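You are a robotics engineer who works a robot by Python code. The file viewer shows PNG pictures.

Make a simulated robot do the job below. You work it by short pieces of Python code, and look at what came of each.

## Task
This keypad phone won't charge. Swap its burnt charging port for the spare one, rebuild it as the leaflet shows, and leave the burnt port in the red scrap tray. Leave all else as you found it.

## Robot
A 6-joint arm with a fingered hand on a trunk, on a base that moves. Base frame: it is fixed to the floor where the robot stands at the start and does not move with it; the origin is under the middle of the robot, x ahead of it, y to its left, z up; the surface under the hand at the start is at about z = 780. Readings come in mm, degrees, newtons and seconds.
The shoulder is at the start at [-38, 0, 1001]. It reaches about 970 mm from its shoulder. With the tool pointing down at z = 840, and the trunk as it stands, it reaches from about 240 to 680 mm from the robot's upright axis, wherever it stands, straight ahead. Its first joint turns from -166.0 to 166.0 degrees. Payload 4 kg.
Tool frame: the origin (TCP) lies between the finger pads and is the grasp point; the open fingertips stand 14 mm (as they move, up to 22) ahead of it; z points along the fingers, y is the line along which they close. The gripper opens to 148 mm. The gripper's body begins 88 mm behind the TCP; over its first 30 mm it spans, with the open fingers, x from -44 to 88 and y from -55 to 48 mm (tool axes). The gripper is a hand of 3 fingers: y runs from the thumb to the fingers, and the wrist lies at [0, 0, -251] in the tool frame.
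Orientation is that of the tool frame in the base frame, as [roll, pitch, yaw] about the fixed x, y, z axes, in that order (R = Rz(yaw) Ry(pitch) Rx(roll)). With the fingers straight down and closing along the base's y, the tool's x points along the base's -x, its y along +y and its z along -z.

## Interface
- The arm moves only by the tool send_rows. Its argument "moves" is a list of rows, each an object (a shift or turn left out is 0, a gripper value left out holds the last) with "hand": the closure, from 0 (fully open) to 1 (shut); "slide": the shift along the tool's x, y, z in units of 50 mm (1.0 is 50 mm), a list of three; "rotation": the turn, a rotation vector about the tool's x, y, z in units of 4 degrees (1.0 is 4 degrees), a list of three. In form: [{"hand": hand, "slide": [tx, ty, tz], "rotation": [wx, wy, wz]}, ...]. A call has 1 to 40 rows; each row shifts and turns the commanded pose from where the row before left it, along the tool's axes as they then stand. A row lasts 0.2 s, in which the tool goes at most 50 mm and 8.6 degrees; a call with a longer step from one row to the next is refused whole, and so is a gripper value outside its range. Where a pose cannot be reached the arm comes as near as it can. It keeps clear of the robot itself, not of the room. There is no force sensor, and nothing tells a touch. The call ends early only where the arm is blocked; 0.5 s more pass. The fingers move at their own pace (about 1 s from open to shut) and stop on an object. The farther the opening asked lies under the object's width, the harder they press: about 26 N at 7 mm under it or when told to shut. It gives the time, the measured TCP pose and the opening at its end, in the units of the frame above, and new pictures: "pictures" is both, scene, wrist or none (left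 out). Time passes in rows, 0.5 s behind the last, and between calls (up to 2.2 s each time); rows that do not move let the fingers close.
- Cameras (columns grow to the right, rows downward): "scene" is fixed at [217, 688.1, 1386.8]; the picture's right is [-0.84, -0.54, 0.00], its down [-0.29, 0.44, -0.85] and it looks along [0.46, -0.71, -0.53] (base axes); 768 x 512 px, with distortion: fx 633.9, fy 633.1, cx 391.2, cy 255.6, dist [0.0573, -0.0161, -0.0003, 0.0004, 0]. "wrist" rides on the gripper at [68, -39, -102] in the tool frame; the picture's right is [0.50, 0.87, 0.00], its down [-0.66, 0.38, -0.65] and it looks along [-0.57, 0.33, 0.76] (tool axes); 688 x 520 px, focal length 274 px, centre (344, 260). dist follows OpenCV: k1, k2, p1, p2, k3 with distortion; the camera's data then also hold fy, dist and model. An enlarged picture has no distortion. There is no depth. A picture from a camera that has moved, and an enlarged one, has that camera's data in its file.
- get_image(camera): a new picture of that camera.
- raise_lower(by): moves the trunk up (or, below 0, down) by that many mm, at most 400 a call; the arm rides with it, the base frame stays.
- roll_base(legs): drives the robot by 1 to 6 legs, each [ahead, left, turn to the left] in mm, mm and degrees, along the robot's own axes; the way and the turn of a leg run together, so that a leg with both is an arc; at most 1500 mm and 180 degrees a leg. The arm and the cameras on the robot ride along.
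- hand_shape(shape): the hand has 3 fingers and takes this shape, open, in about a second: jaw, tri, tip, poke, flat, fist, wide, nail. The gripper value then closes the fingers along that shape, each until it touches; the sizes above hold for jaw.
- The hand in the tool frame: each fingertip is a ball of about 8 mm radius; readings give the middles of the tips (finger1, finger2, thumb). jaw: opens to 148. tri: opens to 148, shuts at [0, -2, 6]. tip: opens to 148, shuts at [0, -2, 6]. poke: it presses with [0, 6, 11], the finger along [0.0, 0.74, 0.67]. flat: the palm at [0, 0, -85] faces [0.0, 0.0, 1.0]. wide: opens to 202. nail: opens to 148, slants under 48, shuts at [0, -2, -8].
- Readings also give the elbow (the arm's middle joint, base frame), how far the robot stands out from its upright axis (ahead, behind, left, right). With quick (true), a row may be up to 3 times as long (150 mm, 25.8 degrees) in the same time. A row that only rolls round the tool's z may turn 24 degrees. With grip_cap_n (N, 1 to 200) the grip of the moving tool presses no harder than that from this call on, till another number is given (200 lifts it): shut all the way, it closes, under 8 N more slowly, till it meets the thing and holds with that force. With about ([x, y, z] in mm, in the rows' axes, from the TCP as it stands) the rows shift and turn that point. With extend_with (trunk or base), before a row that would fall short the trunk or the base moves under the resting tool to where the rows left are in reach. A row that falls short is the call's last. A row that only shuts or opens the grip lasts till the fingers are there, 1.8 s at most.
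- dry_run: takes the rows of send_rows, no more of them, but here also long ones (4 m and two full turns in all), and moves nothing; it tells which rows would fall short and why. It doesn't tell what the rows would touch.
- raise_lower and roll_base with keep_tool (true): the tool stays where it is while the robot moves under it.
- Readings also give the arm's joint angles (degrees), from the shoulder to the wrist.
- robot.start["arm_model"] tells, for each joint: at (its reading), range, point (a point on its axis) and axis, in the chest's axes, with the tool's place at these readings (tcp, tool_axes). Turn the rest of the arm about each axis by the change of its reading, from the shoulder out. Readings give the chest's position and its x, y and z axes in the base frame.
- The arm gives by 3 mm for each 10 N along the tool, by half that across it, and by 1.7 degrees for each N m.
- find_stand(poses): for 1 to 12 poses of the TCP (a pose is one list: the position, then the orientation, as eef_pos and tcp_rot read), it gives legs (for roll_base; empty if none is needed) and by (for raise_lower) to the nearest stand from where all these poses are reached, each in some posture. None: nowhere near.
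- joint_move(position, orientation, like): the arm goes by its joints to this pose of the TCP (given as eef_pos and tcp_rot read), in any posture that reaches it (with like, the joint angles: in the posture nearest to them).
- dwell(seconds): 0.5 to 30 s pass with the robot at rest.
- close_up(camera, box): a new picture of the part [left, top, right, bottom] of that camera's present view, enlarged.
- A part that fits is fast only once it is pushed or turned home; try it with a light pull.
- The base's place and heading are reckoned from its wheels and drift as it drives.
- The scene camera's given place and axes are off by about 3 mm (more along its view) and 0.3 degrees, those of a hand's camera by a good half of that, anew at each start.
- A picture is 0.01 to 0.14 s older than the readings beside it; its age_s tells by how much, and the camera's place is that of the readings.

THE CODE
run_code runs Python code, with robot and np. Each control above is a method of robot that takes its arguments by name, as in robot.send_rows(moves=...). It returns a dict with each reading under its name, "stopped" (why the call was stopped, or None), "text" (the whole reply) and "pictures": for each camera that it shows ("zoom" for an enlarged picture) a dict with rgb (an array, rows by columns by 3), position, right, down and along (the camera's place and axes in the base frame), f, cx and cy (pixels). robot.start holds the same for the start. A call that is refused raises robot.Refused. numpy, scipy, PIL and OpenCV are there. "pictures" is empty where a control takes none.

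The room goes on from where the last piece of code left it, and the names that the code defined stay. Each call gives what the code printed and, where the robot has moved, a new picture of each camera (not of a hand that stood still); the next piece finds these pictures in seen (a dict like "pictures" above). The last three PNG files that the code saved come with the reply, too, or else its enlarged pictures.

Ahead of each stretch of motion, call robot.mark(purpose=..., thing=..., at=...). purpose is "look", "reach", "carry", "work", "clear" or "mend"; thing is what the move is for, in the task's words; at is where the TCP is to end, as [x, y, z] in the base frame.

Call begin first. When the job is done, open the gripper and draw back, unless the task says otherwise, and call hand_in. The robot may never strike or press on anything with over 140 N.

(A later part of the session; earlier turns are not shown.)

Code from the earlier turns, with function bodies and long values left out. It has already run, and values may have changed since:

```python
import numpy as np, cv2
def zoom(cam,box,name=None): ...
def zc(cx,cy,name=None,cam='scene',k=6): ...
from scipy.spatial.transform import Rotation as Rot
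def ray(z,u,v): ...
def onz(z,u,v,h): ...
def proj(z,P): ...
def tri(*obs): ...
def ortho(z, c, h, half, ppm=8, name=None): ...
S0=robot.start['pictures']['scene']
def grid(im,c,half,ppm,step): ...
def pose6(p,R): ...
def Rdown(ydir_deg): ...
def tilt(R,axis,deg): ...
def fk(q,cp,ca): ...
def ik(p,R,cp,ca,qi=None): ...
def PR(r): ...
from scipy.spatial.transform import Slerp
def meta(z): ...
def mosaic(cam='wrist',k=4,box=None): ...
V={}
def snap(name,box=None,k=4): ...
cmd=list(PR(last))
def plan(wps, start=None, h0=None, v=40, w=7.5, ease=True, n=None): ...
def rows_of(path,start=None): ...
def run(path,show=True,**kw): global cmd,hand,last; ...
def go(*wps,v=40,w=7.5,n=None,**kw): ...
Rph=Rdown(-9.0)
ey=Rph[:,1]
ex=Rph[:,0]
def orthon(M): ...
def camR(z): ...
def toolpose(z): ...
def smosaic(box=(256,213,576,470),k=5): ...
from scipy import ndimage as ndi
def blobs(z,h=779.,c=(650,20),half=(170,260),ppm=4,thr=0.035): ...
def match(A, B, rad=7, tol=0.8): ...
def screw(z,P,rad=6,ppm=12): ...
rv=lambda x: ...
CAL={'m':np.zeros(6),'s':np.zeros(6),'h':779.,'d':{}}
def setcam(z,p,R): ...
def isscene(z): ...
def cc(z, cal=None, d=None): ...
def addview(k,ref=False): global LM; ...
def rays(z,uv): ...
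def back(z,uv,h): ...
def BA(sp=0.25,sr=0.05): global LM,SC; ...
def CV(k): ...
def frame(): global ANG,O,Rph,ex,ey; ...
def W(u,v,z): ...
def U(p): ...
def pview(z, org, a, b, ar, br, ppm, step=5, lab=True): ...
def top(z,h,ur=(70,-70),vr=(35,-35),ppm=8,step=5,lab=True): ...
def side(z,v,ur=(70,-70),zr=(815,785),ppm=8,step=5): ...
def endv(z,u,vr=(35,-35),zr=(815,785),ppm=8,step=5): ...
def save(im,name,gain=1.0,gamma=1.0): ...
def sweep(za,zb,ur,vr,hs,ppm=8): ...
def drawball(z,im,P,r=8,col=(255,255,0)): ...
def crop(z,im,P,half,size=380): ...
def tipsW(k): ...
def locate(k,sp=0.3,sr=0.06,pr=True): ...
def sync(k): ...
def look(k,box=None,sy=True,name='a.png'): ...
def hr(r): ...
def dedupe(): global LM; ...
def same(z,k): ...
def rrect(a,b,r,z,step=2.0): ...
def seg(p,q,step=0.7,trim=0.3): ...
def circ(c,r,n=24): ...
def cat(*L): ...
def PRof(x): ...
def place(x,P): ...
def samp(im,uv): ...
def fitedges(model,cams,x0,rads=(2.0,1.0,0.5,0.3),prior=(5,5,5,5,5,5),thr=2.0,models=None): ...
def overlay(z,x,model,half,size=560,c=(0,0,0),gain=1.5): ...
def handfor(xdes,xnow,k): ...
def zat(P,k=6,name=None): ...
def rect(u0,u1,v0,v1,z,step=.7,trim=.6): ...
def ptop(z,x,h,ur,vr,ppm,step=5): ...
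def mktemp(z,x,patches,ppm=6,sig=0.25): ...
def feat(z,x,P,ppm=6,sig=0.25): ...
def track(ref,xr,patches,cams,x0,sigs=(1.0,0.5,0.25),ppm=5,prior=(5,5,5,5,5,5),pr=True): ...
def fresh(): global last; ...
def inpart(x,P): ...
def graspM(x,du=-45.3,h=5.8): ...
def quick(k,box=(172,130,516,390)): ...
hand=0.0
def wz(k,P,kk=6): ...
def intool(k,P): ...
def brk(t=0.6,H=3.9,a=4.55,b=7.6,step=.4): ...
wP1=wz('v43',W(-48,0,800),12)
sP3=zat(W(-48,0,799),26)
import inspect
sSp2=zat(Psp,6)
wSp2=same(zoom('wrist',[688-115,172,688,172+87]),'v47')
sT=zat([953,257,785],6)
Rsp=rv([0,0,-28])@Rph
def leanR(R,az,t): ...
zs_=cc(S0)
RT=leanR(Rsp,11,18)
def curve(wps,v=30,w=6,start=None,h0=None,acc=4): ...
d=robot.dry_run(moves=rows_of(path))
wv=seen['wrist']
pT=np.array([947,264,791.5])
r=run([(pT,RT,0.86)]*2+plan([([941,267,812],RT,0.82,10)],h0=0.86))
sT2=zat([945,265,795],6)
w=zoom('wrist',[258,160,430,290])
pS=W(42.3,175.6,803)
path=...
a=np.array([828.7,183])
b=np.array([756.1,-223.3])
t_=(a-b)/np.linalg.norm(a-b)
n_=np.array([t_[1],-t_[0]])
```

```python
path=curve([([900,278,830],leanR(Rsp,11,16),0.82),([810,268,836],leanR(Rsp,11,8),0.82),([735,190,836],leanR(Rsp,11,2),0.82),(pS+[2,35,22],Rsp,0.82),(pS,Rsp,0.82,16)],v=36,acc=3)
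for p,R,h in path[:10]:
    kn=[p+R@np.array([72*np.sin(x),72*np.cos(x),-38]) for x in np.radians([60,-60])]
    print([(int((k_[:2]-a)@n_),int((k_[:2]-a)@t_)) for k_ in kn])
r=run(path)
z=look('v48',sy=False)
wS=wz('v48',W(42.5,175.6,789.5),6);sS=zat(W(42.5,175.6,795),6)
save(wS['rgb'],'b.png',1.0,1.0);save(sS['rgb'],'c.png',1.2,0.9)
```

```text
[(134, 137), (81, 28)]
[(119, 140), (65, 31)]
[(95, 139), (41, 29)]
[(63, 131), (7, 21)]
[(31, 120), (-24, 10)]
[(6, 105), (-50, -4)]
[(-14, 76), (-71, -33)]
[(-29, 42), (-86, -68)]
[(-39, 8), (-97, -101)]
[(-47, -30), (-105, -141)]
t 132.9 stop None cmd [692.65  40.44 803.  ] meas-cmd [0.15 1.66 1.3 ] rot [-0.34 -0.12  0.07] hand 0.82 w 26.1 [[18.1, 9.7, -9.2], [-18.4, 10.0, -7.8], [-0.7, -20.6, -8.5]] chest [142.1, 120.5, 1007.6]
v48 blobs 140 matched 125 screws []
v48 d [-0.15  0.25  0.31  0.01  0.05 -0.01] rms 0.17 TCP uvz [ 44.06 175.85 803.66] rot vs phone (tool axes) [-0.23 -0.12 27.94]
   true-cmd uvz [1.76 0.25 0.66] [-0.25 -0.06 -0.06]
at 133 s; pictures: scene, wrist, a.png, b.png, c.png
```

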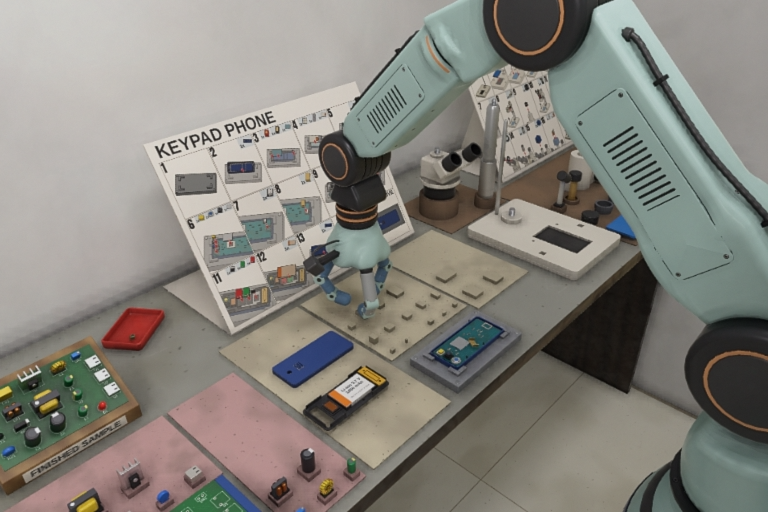

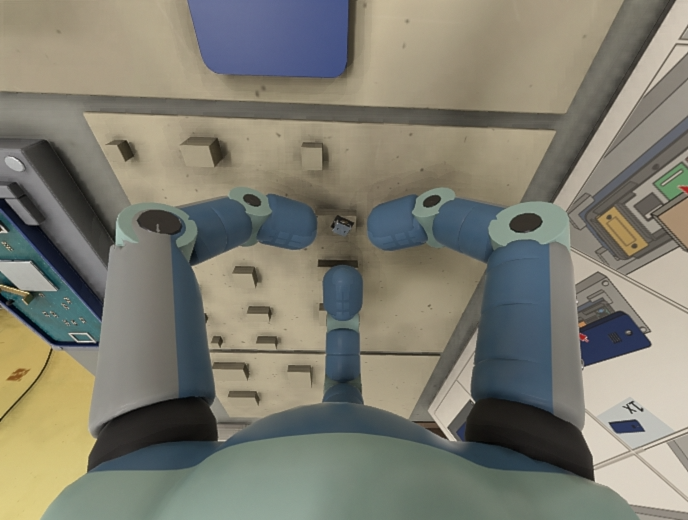

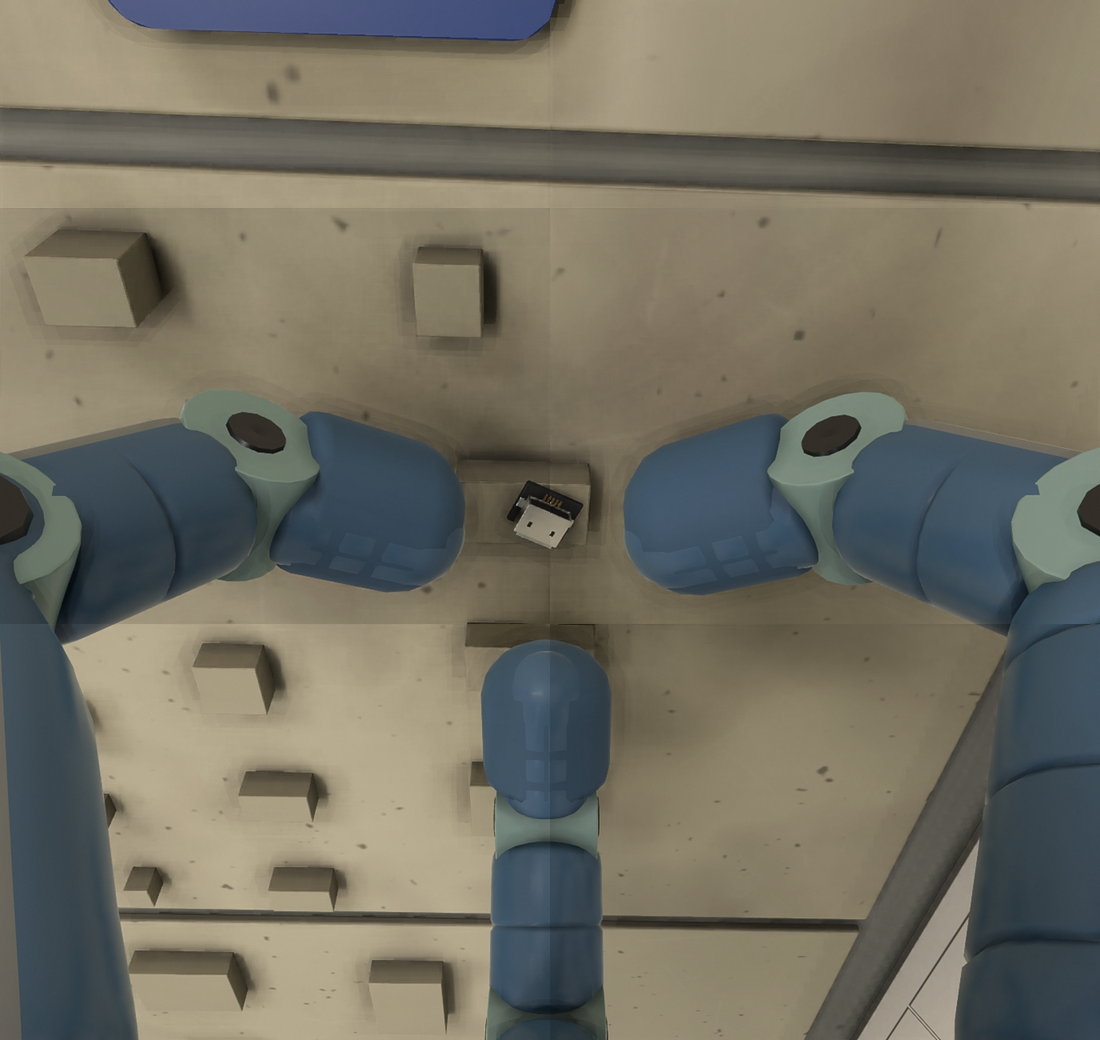

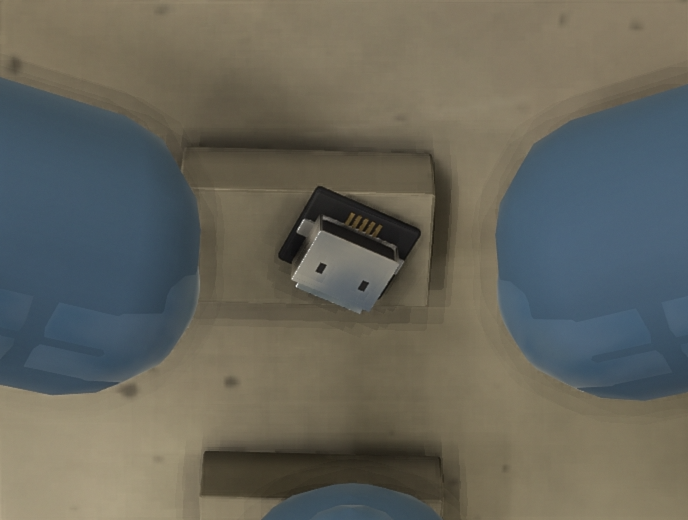

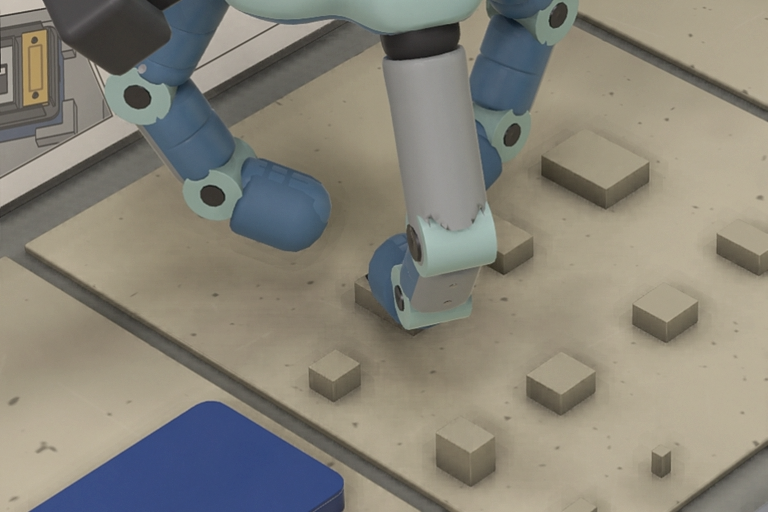

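```python
def dark(z,uv,r=7):
    g=z['rgb'].astype(float).mean(2);u,v=int(round(uv[0])),int(round(uv[1]));p=g[v-r:v+r+1,u-r:u+r+1];w=np.clip(np.median(p)-p-10,0,None)
    Y,X=np.mgrid[v-r:v+r+1,u-r:u+r+1];return (X*w).sum()/w.sum(),(Y*w).sum()/w.sum()
d1=dark(wS,(321,268),9);d2=dark(wS,(363,286),9)
e1=dark(sSp2,proj(sSp2,W(42.5,174,790.3))[0],3);e2=dark(sSp2,proj(sSp2,W(40.8,177.6,790.3))[0],3)
for d,e in((d1,e1),(d2,e2)):
    p,res=tri((wS,*d),(sSp2,*e));print(U(p),res)
rows=[]
for h in (787.3,788.1,791.0):
    rows.append(np.hstack([top(sSp2,h,(52,34),(184,166),20,2),top(wS,h,(52,34),(184,166),20,2),top(wSp2,h,(52,34),(184,166),20,2)]))
save(np.vstack(rows),'a.png',1.4,0.7)
```

```text
[ 43.21 173.24 791.05] [0.02 0.02]
[ 41.52 176.88 791.05] [0.03 0.03]
at 133 s; pictures: a.png
```

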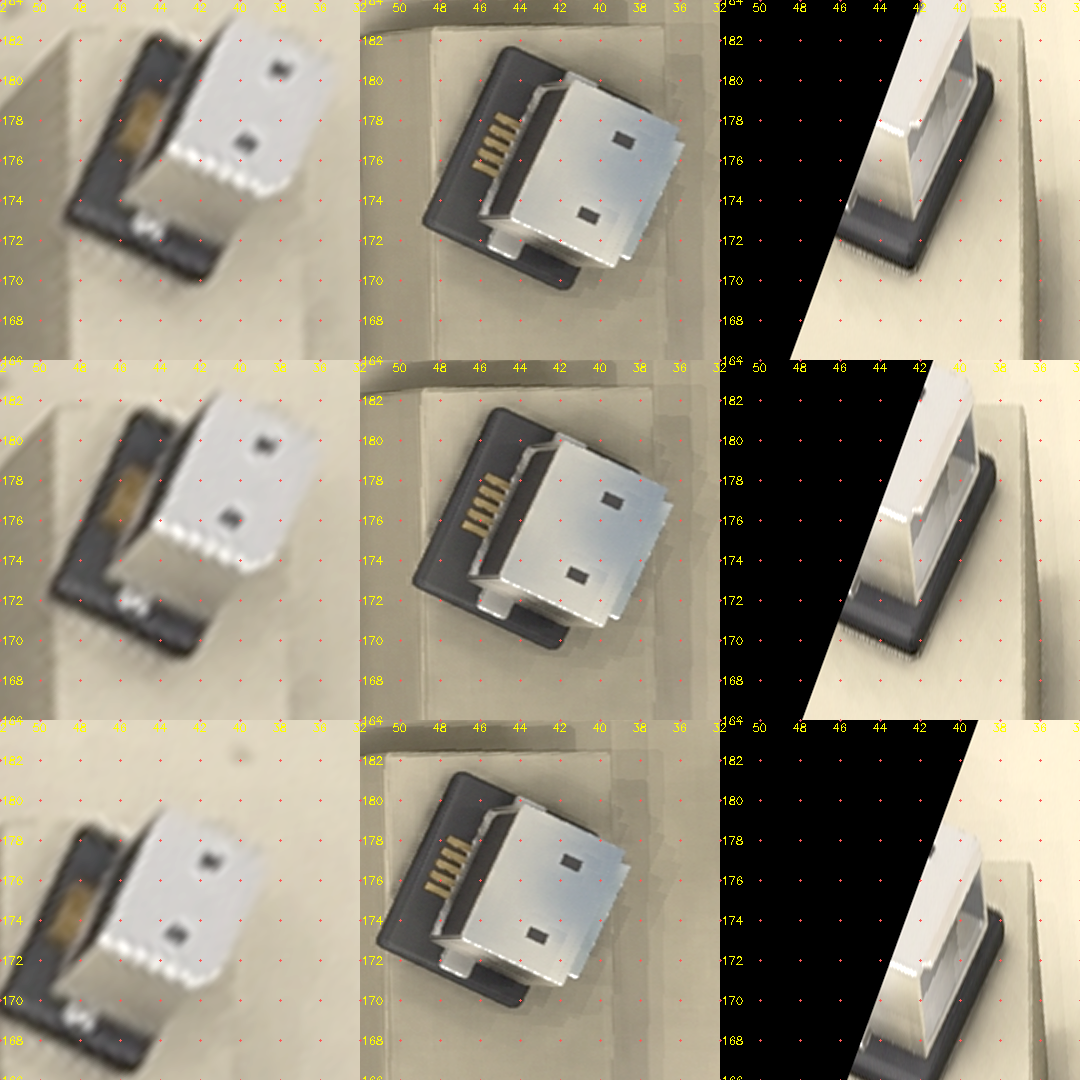

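```python
hs_=np.arange(796,803,0.1)
print('traces',sweep(wP1,sP3,(-43.8,-45.6),(2.5,-2.5),hs_,20))
print('top',sweep(wP1,sP3,(-46.5,-50.5),(3,-3),hs_,20))
sE=zat(W(-40,0,800),6)
wE=wz('v48',W(-47,0,798),6) if False else None
w43=cc(V['v43'],CAL,CAL['d']['v43'])
print('board',sweep(wP1,sP3,(-35,-41),(8,-8),hs_,12), sweep(w43,sE,(-10,-30),(20,5),hs_,8), sweep(w43,sE,(-12,-40),(-12,-22),hs_,8))
rows=[]
for h in (798.0,798.6,801.0,801.6):
    rows.append(np.hstack([top(sP3,h,(-40,-56),(7,-7),18,2),top(wP1,h,(-40,-56),(7,-7),18,2),top(sE,h,(-40,-56),(7,-7),18,2)]))
save(np.vstack(rows),'a.png',1.2,0.8)
```

```text
traces (798.3, 0.33)
top (800.9, 0.83)
board (797.0, 0.13) (798.0, 0.68) (797.4, 0.59)
at 133 s; pictures: a.png
```

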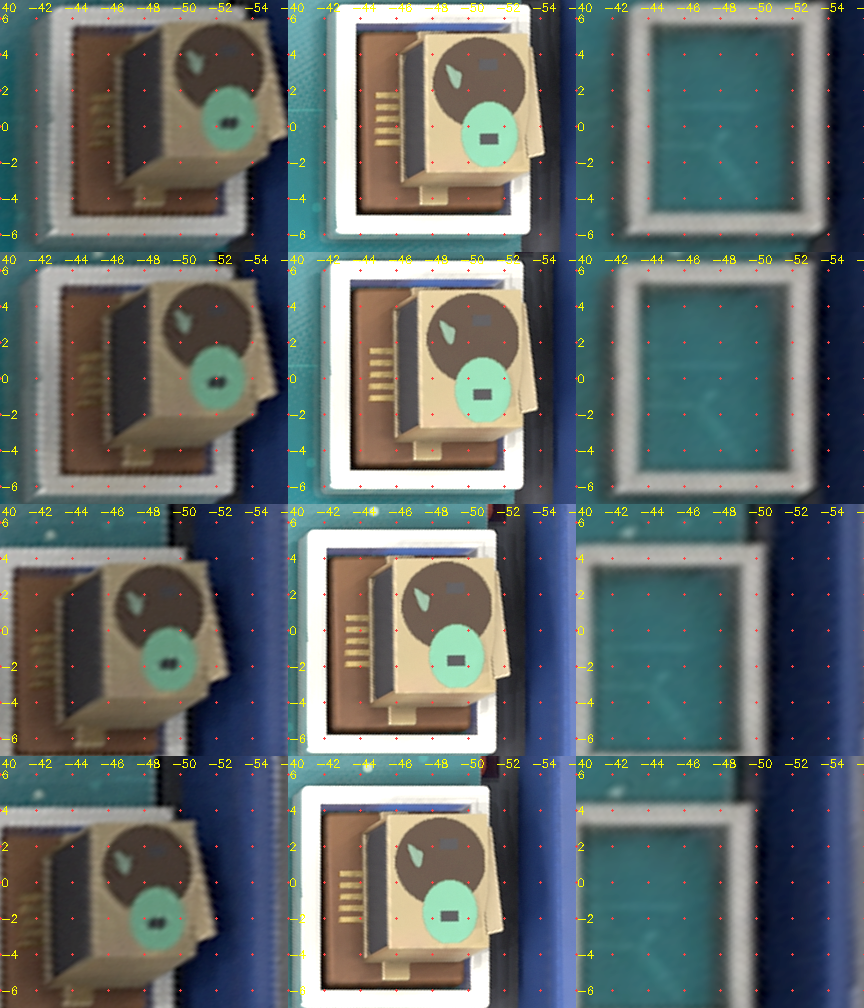

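```python
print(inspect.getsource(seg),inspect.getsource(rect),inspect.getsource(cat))
xP0=np.array([-48.55,0.1,801.05,0,0,0.]);xS0=np.array([42.9,175.3,791.05,0,0,-25.2])
rows=[]
for h in (0,-3.05):
    rows.append(np.hstack([ptop(wP1,xP0,h,(7,-7),(7,-7),36,1),ptop(wS,xS0,h,(7,-7),(7,-7),36,1)]))
save(np.vstack(rows),'a.png',1.1,0.8)
```

```text
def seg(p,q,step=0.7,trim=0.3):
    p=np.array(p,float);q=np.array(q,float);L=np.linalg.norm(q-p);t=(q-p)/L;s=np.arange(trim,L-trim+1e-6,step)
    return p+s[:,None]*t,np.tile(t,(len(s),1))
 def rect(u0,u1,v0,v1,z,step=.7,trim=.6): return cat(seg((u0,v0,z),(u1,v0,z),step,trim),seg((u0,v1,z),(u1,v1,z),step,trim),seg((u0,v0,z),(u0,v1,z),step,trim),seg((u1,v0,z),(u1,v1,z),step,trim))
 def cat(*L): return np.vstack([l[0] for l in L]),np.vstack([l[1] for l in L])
at 133 s; pictures: a.png
```

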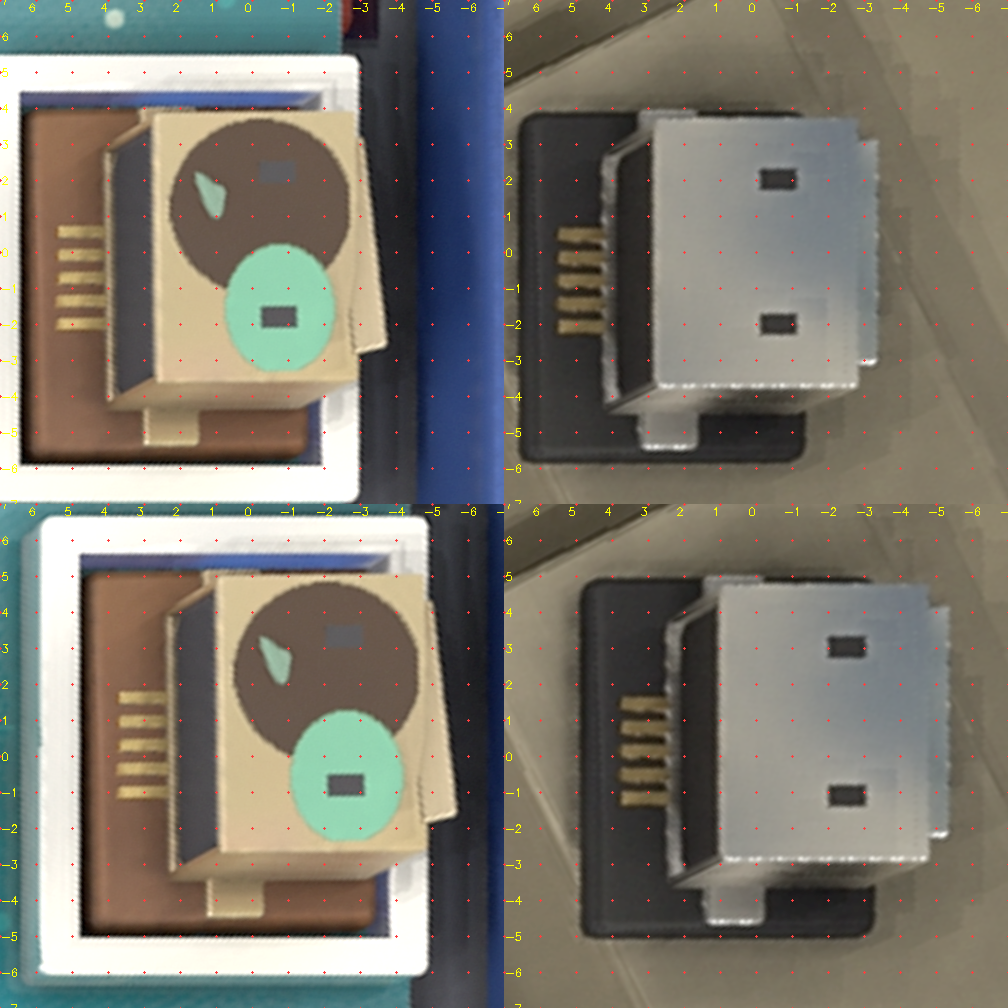

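```python
xSeat=np.array([-48.66,0.28,801.05,0,0,0.])
sync('v48')
RS=rv([0,0,-25.2])@Rph
pS=place(xS0,(0,0.3,1.15))[0]
robot.mark(purpose='reach',thing='spare charging port',at=[float(a) for a in pS])
path=plan([(pS+[0,0,5],RS,0.88,4),(pS,RS,0.9,2.5)])
r=run(path)
z=look('v49',sy=False,name=None)
print('target',U(pS))
wS2=wz('v49',W(42.5,175.6,789.5),6)
save(np.hstack([ptop(wS2,xS0,0,(10,-10),(10,-10),25,1),ptop(wS,xS0,0,(10,-10),(10,-10),25,1)]),'a.png',1.3,0.8)
```

```text
t 134.5 stop None cmd [692.7   40.91 792.2 ] meas-cmd [-0.9   0.09  0.  ] rot [0.11 0.16 0.07] hand 0.9 w 17.9 [[13.7, 8.6, -10.2], [-13.0, 8.2, -9.1], [0.1, -16.1, -9.4]] chest [142.2, 120.5, 1007.6]
v49 blobs 105 matched 95 screws []
v49 d [ 1.82  1.15  0.18 -0.07 -0.    0.02] rms 0.32 TCP uvz [ 42.62 175.68 792.49] rot vs phone (tool axes) [ 0.24  0.15 25.13]
   true-cmd uvz [-0.15  0.11  0.29] [ 0.26  0.1  -0.07]
target [ 42.77 175.57 792.2 ]
at 134 s; pictures: scene, wrist, a.png
```

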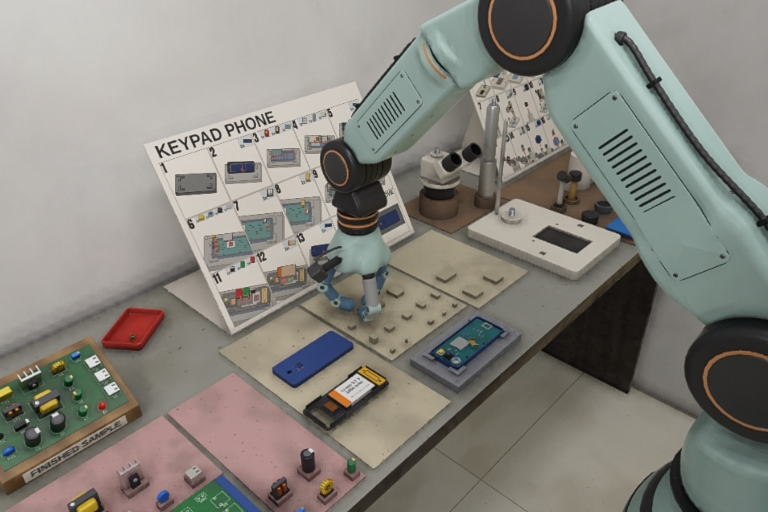

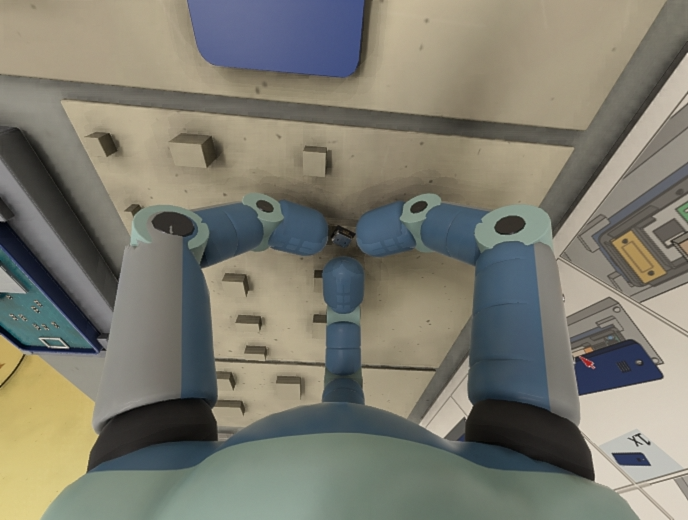

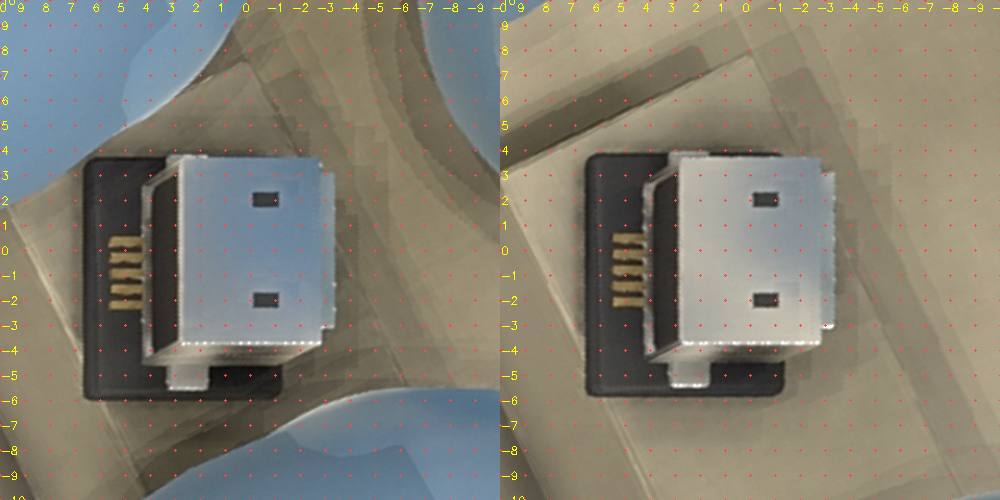

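```python
sync('v49')
pS=place(xS0,(0,0.3,1.05))[0]
robot.mark(purpose='reach',thing='spare charging port: pinch it',at=[float(a) for a in pS])
r=run([(pS,RS,0.9),(pS,RS,0.92)]+[(pS,RS,1.0)]*3,grip_cap_n=3.5)
z=quick('v50')
print('target',U(pS), 'in part', inpart(xS0,z['tp']) if 'inpart' in globals() else '')
fz=lambda: zoom('wrist',[286,190,400,276])
f50=fz();save(f50['rgb'],'b.png',1.3,0.8)
a=V['v46']['rgb'].astype(float);b=V['v50']['rgb'].astype(float);c=V['v47']['rgb'].astype(float)
save(np.vstack([np.dstack([a[...,2]/a[300:330,330:360,2].mean(),b[...,2]/b[300:330,330:360,2].mean(),b[...,2]/b[300:330,330:360,2].mean()])*120,np.dstack([c[...,2]/c[300:330,330:360,2].mean(),b[...,2]/b[300:330,330:360,2].mean(),b[...,2]/b[300:330,330:360,2].mean()])*120]),'a.png')
```

```text
t 136.2 stop None cmd [692.7   40.91 792.1 ] meas-cmd [ 0.   -0.31  2.2 ] rot [-0.25 -0.19  0.07] hand 1.0 w 0.0 [[7.0, 4.2, -8.1], [-6.3, 4.0, -7.7], [0.1, -6.1, -7.1]] chest [142.0, 120.5, 1007.6]
v50 blobs 62 matched 56 screws []
v50 d [ 0.56  0.16 -1.36  0.02  0.06  0.06] rms 0.31 TCP uvz [ 42.56 175.59 793.44] rot vs phone (tool axes) [-0.24 -0.14 25.12]
target [ 42.77 175.57 792.1 ] in part [[-0.19  0.41  2.39]]
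at 136 s; pictures: scene, wrist, b.png, a.png
```

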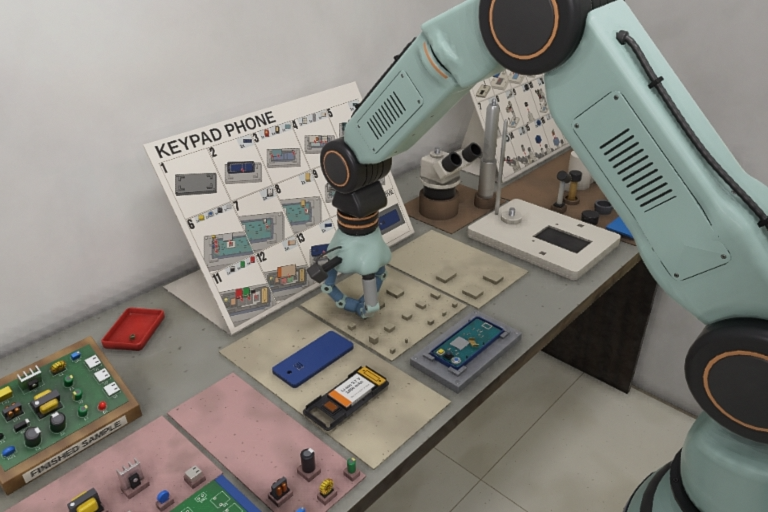

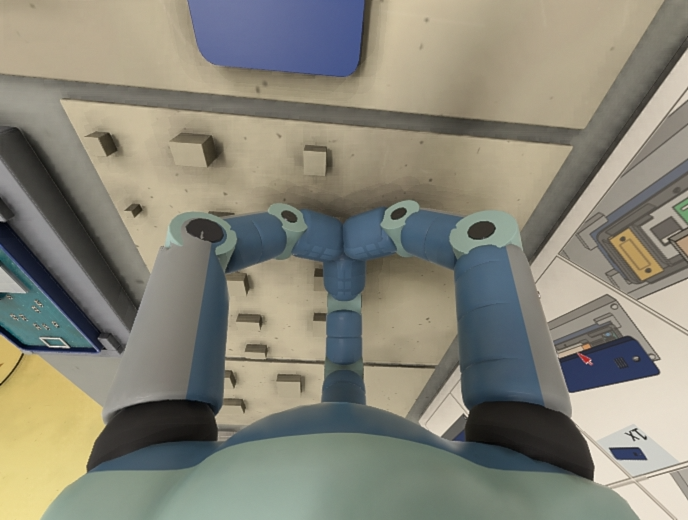

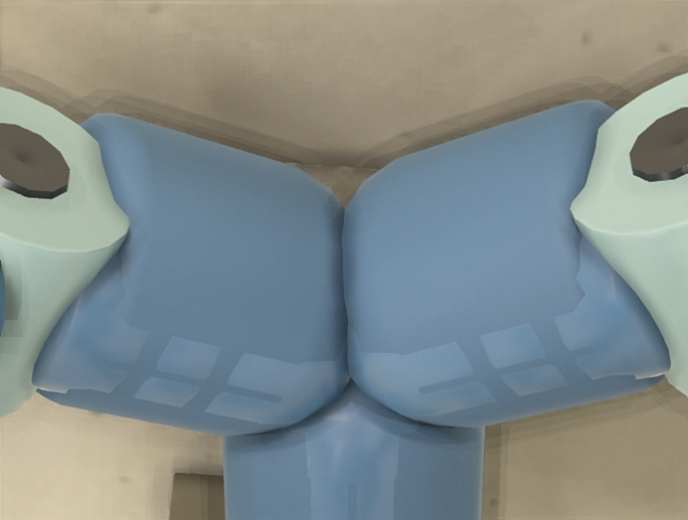

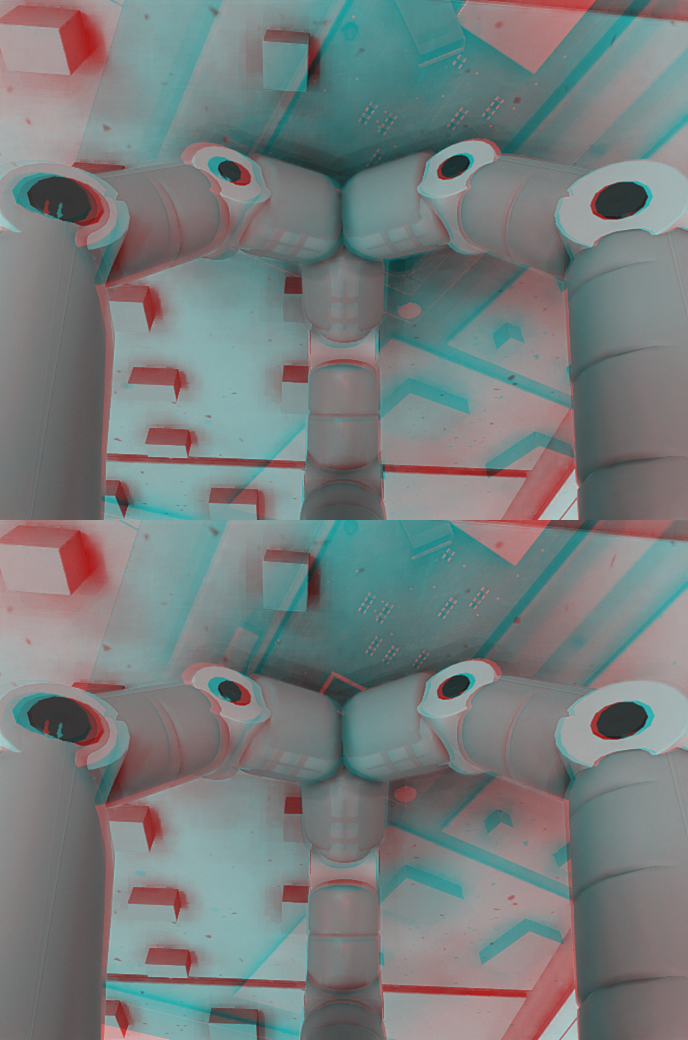

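```python
robot.mark(purpose='mend',thing='spare charging port: the pinch missed, open again',at=[float(a) for a in pS])
r=run([(pS,RS,0.88)])
z=quick('v51')
print('in part', inpart(xS0,z['tp']))
wS3=wz('v51',W(42.5,175.6,789.5),6)
save(np.hstack([ptop(wS3,xS0,0,(10,-10),(10,-10),25,1),ptop(wS,xS0,0,(10,-10),(10,-10),25,1)]),'a.png',1.3,0.8)
```

```text
t 137.2 stop None cmd [692.7   40.91 792.1 ] meas-cmd [ 0.1  -0.31 -0.2 ] rot [-0.28 -0.05  0.07] hand 0.88 w 17.8 [[15.5, 7.6, -8.1], [-14.8, 8.1, -8.1], [0.3, -18.1, -7.4]] chest [142.2, 120.5, 1007.6]
v51 blobs 64 matched 62 screws []
v51 d [ 0.58  1.02  0.81  0.03 -0.01 -0.01] rms 0.24 TCP uvz [ 42.58 175.49 791.84] rot vs phone (tool axes) [-0.19 -0.16 25.11]
in part [[-0.21  0.31  0.79]]
at 137 s; pictures: scene, wrist, a.png
```

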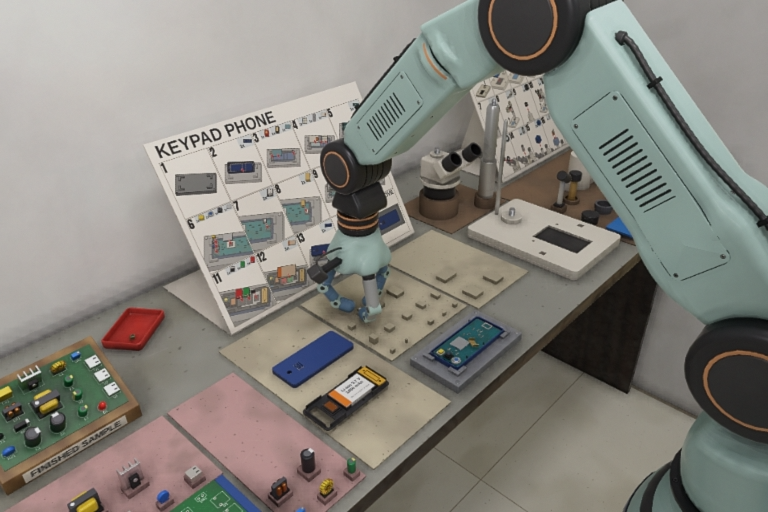

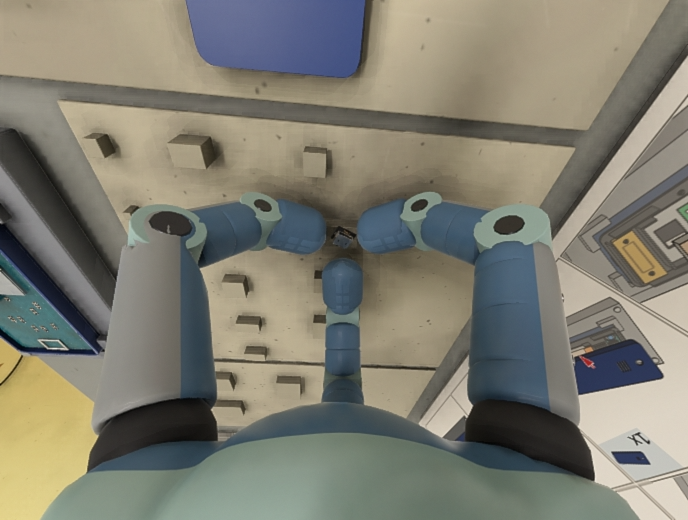

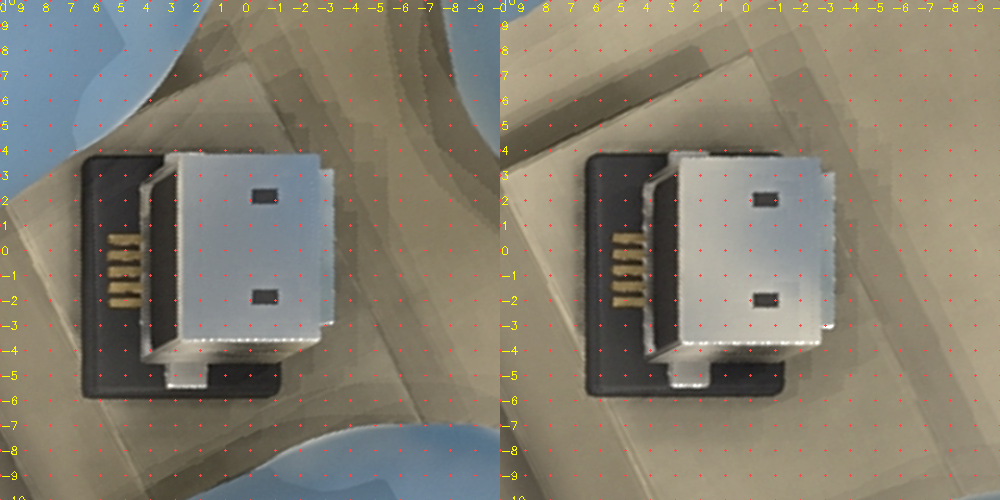

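```python
sync('v51')
xS1=xS0.copy();xS1[:3]=U(place(xS0,(0,0.1,0))[0])
pS=place(xS1,(0,0.3,0.0))[0]
robot.mark(purpose='mend',thing='spare charging port: pinch it deeper',at=[float(a) for a in pS])
r=run([(pS,RS,0.88)])
z=quick('v52')
print('in part', inpart(xS1,z['tp']))
```

```text
t 137.7 stop None cmd [692.78  40.86 791.05] meas-cmd [-0.88 -0.66  0.45] rot [-0.28 -0.05  0.07] hand 0.88 w 17.7 [[15.5, 7.6, -8.1], [-14.8, 8.1, -8.1], [0.3, -18.1, -7.4]] chest [142.2, 120.4, 1007.6]
v52 blobs 61 matched 60 screws []
v52 d [ 1.08  0.52 -0.4  -0.06 -0.01  0.08] rms 0.23 TCP uvz [ 42.56 175.54 790.89] rot vs phone (tool axes) [-0.18 -0.15 25.12]
in part [[-0.2   0.26 -0.16]]
at 138 s; pictures: scene, wrist, 929_zoom.png
```

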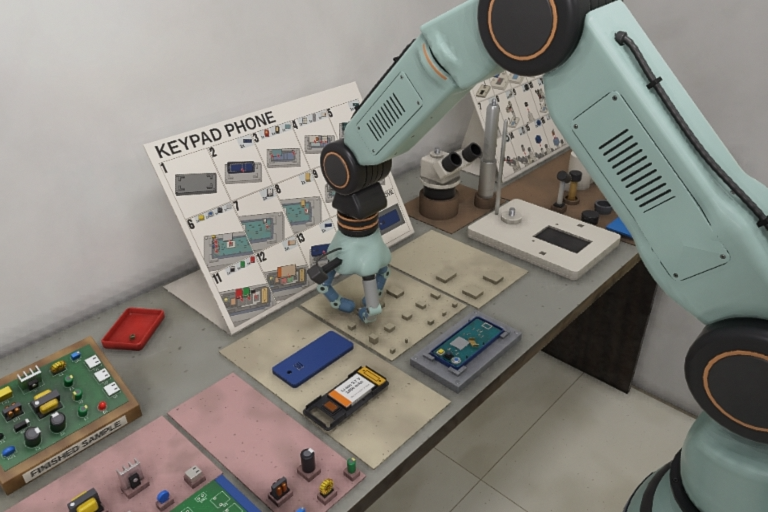

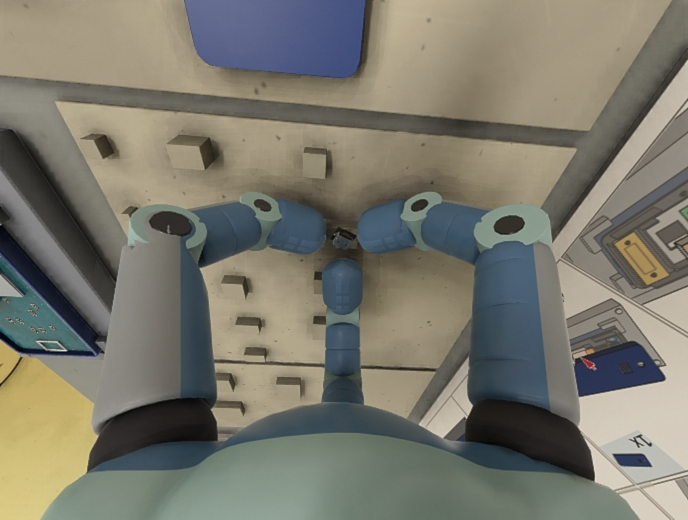

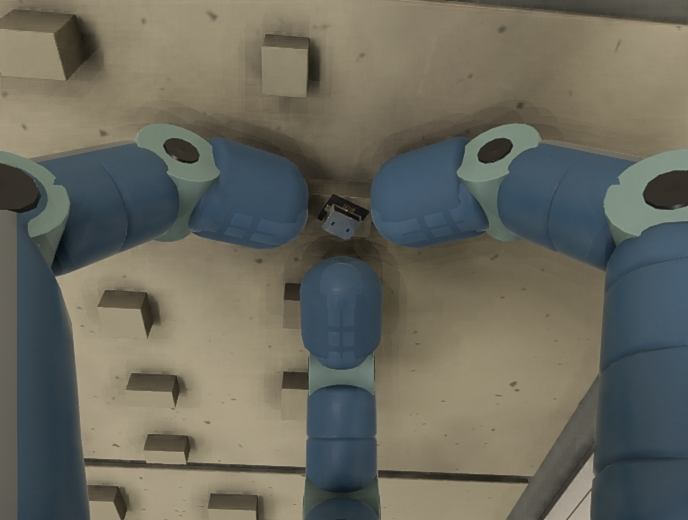

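```python
r=run([(cmd[0],cmd[1],1.0)]*3,grip_cap_n=2)
z=quick('v53')
print('in part', inpart(xS1,z['tp']))
def dots(z):
    g=z['rgb'].astype(float);out=[]
    m=((g.max(2)-g.min(2))<0.45*g.max(2)+4)&(g[...,1]<0.45*np.percentile(g[150:200,200:260,1],90))
    lab,n=ndi.label(ndi.binary_opening(m,iterations=3))
    for c in [(228,170),(457,168),(56,200),(622,201)]:
        best=None
        for i in range(1,n+1):
            yy,xx=np.nonzero(lab==i)
            if 150<len(yy)<3000:
                d=np.hypot(xx.mean()-c[0],yy.mean()-c[1])
                if d<70 and (best is None or d<best[0]): best=(d,xx.mean(),yy.mean())
        out.append(None if best is None else (round(best[1],1),round(best[2],1)))
    return out
def fingershift(za,zb):
    res=[]
    for (x0,y0,x1,y1) in [(205,152,250,190),(435,150,480,186),(312,335,376,385)]:
        A=za['rgb'].astype(np.float32)[...,1];B_=zb['rgb'].astype(np.float32)[...,1]
        T=A[y0:y1,x0:x1];S=B_[y0-16:y1+16,x0-16:x1+16]
        m=cv2.matchTemplate(cv2.resize(S,None,fx=4,fy=4,interpolation=cv2.INTER_CUBIC),cv2.resize(T,None,fx=4,fy=4,interpolation=cv2.INTER_CUBIC),cv2.TM_CCOEFF_NORMED)
        _,mx,_,l=cv2.minMaxLoc(m);res.append((l[0]/4-16,l[1]/4-16,round(mx,2)))
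    return res
for k in ('v47','v50','v53'): print(k,fingershift(V['v46'],V[k]))
```

```text
t 139.1 stop None cmd [692.78  40.86 791.05] meas-cmd [-0.78 -0.76  0.85] rot [-0.25 -0.19  0.07] hand 1.0 w 1.4 [[7.7, 5.0, -7.6], [-7.9, 4.0, -6.4], [0.1, -9.4, -7.9]] chest [142.2, 120.4, 1007.6]
v53 blobs 55 matched 54 screws []
v53 d [ 1.04  0.56 -0.34 -0.06 -0.02  0.08] rms 0.28 TCP uvz [ 42.51 175.66 791.27] rot vs phone (tool axes) [-0.21 -0.16 25.12]
in part [[-0.2   0.39  0.22]]
v47 [(0.25, 0.25, 1.0), (1.0, 0.0, 1.0), (0.75, 0.25, 0.99)]
v50 [(10.0, 4.0, 0.99), (-4.0, 2.0, 0.98), (3.5, -5.5, 0.97)]
v53 [(-1.5, -0.5, 0.98), (1.5, 0.0, 0.98), (-1.75, 0.25, 0.98)]
at 139 s; pictures: scene, wrist, 932_zoom.png
```

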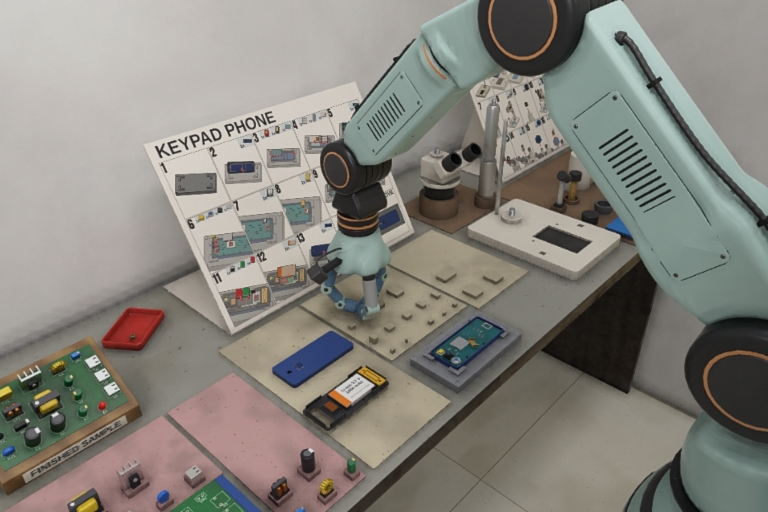

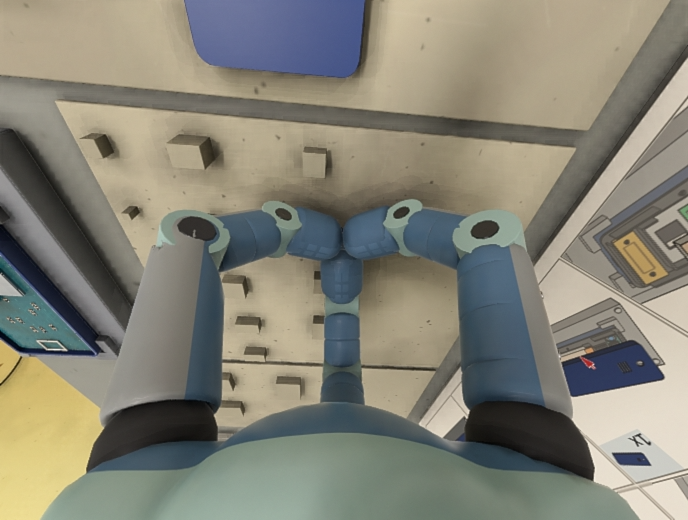

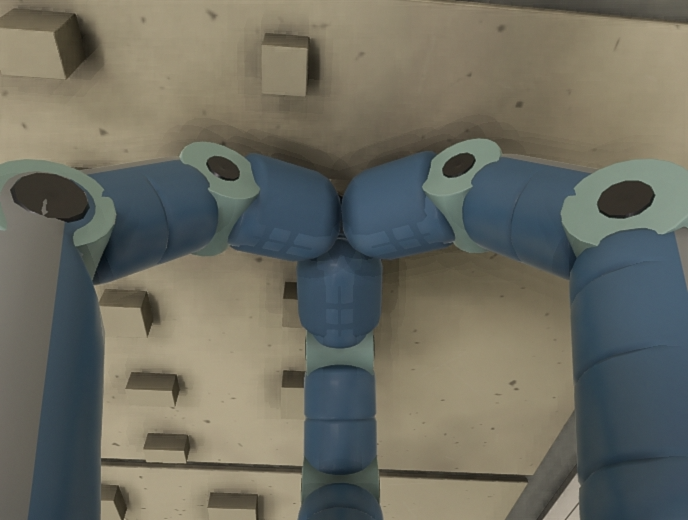

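```python
g53=same(zoom('wrist',[286,190,400,276]),'v53')
sync('v53')
off=np.array([-0.2,0.39,0.1])
pA=place(xSeat,off)[0]+[0,0,8]
robot.mark(purpose='carry',thing='spare charging port to its seat on the board',at=[float(a) for a in pA])
p0=cmd[0].copy()
path=[(p0+[0,0,3],cmd[1],1.0)]+curve([(p0+[-2,-1,12],RS,1.0,10),(p0+[-45,-14,26],rv([0,0,-19])@Rph,1.0),(pA+[25,8,9],rv([0,0,-3])@Rph,1.0),(pA,Rph,1.0,16)],v=26,start=(p0+[0,0,3],cmd[1]),acc=2)
print(np.array([U(p) for p,R,h in path]).round(0))
r=run(path)
z=look('v54',sy=False,name=None)
z=quick('v54q')
print(fingershift(V['v53'],V['v54q']))
g54=same(zoom('wrist',[286,190,400,276]),'v54')
save(np.hstack([cv2.resize(g['rgb'][150:380,270:410],None,fx=3.5,fy=3.5,interpolation=cv2.INTER_CUBIC) for g in (g53,g54)]),'a.png',1.5,0.6)
s=zat(W(-47.6,0,805),6); save(s['rgb'],'c.png',1.2,0.8)
```

```text
[[ 43. 176. 794.]
 [ 42. 175. 797.]
 [ 41. 174. 803.]
 [ 33. 158. 812.]
 [ 21. 133. 817.]
 [  9. 111. 818.]
 [ -3.  88. 818.]
 [-15.  65. 818.]
 [-26.  44. 818.]
 [-36.  26. 818.]
 [-43.  12. 815.]
 [-47.   4. 811.]
 [-49.   1. 809.]]
t 142.0 stop None cmd [505.   -20.38 809.15] meas-cmd [-0.1   0.18  0.15] rot [ 0.02  0.1  -0.53] hand 1.0 w 1.4 [[7.7, 5.0, -7.6], [-7.9, 4.0, -6.4], [0.1, -9.4, -7.9]] chest [142.2, 120.4, 1007.6]
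v54 blobs 121 matched 107 screws [3]
v54 d [ 0.64 -0.7  -1.18  0.06 -0.03  0.02] rms 0.29 TCP uvz [-49.42   0.36 809.02] rot vs phone (tool axes) [0.13 0.06 0.32]
   true-cmd uvz [-0.56 -0.31 -0.13] [0.13 0.06 0.32]
v54q blobs 43 matched 37 screws [3]
v54q d [ 0.51 -0.62 -1.01  0.08 -0.08  0.07] rms 0.3 TCP uvz [-49.36   0.22 809.18] rot vs phone (tool axes) [0.09 0.09 0.27]
[(-0.25, 0.0, 0.99), (-0.25, 0.0, 0.98), (-0.5, 0.0, 0.97)]
at 142 s; pictures: scene, wrist, a.png, c.png
```

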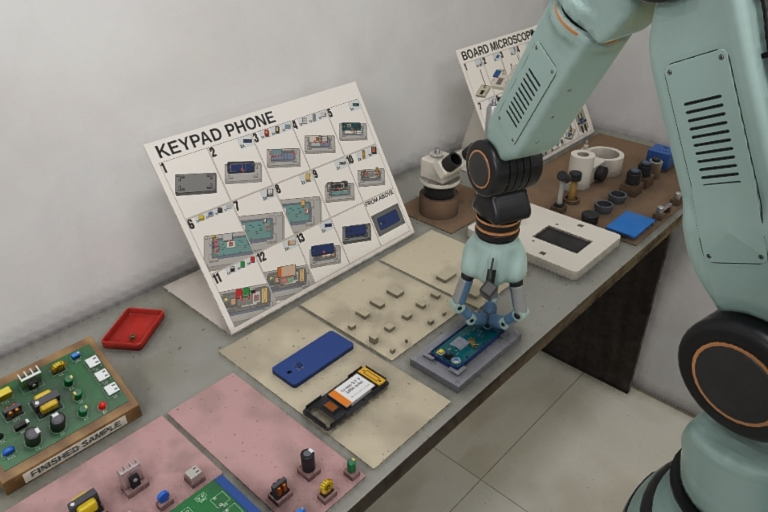

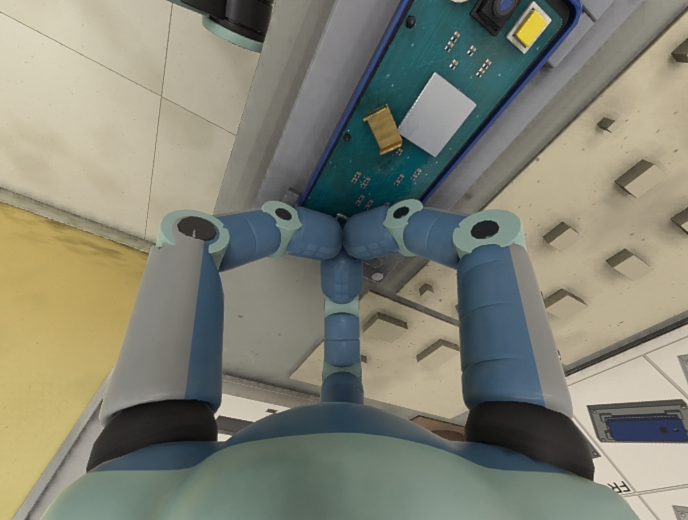

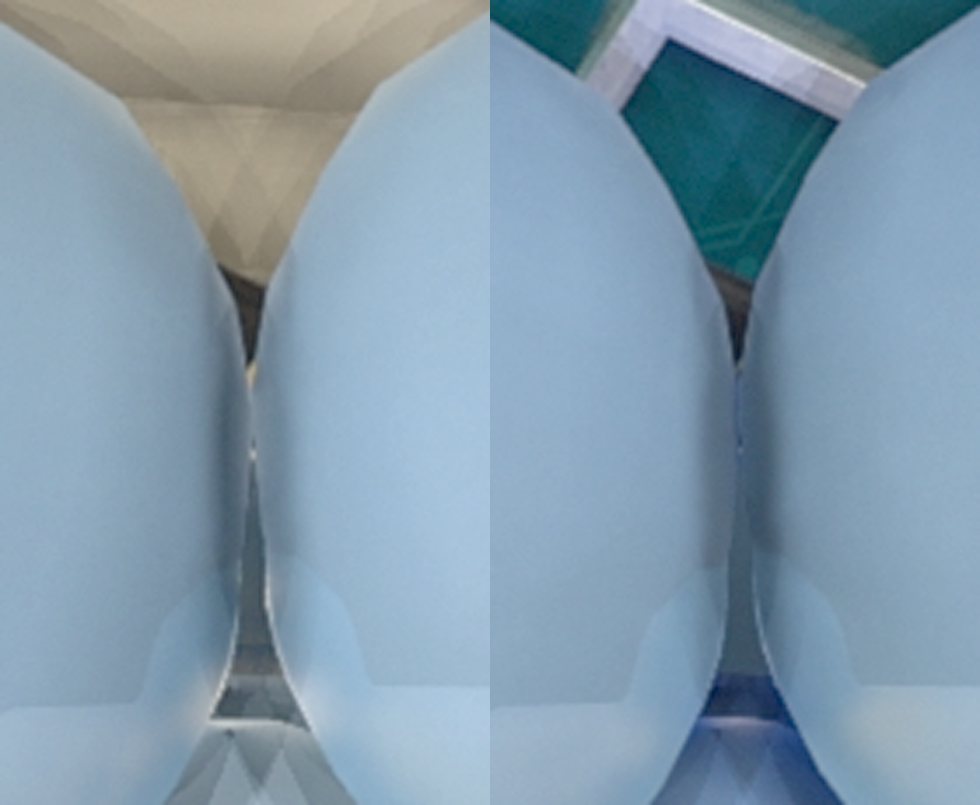

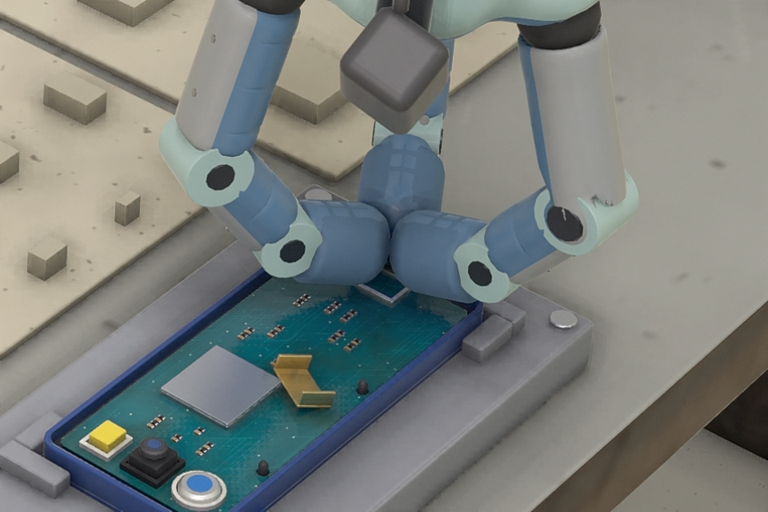

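```python
z53=CV('v53');z54=CV('v54')
# port pose carried with the hand
D=z54['tR']@z53['tR'].T;pn,Rn=PRof(xS1);pp=z54['tp']+D@(pn-z53['tp']);rr=np.degrees(Rot.from_matrix(D@Rn).as_rotvec())
xS54=np.r_[U(pp),rr@ex,rr@ey,rr[2]];print(xS54)
a=np.hstack([ptop(g53,xS1,-3.1,(9,-6),(5,-7),22,1),ptop(g54,xS54,-3.1,(9,-6),(5,-7),22,1),ptop(wS3,xS1,-3.1,(9,-6),(5,-7),22,1)])
b=np.hstack([ptop(g53,xS1,0,(9,-6),(5,-7),22,1),ptop(g54,xS54,0,(9,-6),(5,-7),22,1),ptop(wS3,xS1,0,(9,-6),(5,-7),22,1)])
c=np.hstack([ptop(g54,xSeat,-2.65,(9,-6),(5,-7),22,1),ptop(wP1,xSeat,-2.65,(9,-6),(5,-7),22,1),ptop(sE,xSeat,-2.65,(9,-6),(5,-7),22,1)])
save(np.vstack([a,b,c]),'a.png',1.2,0.7)
```

```text
[-49.21  -0.03 808.81   0.37   0.17  -0.4 ]
at 142 s; pictures: a.png
```

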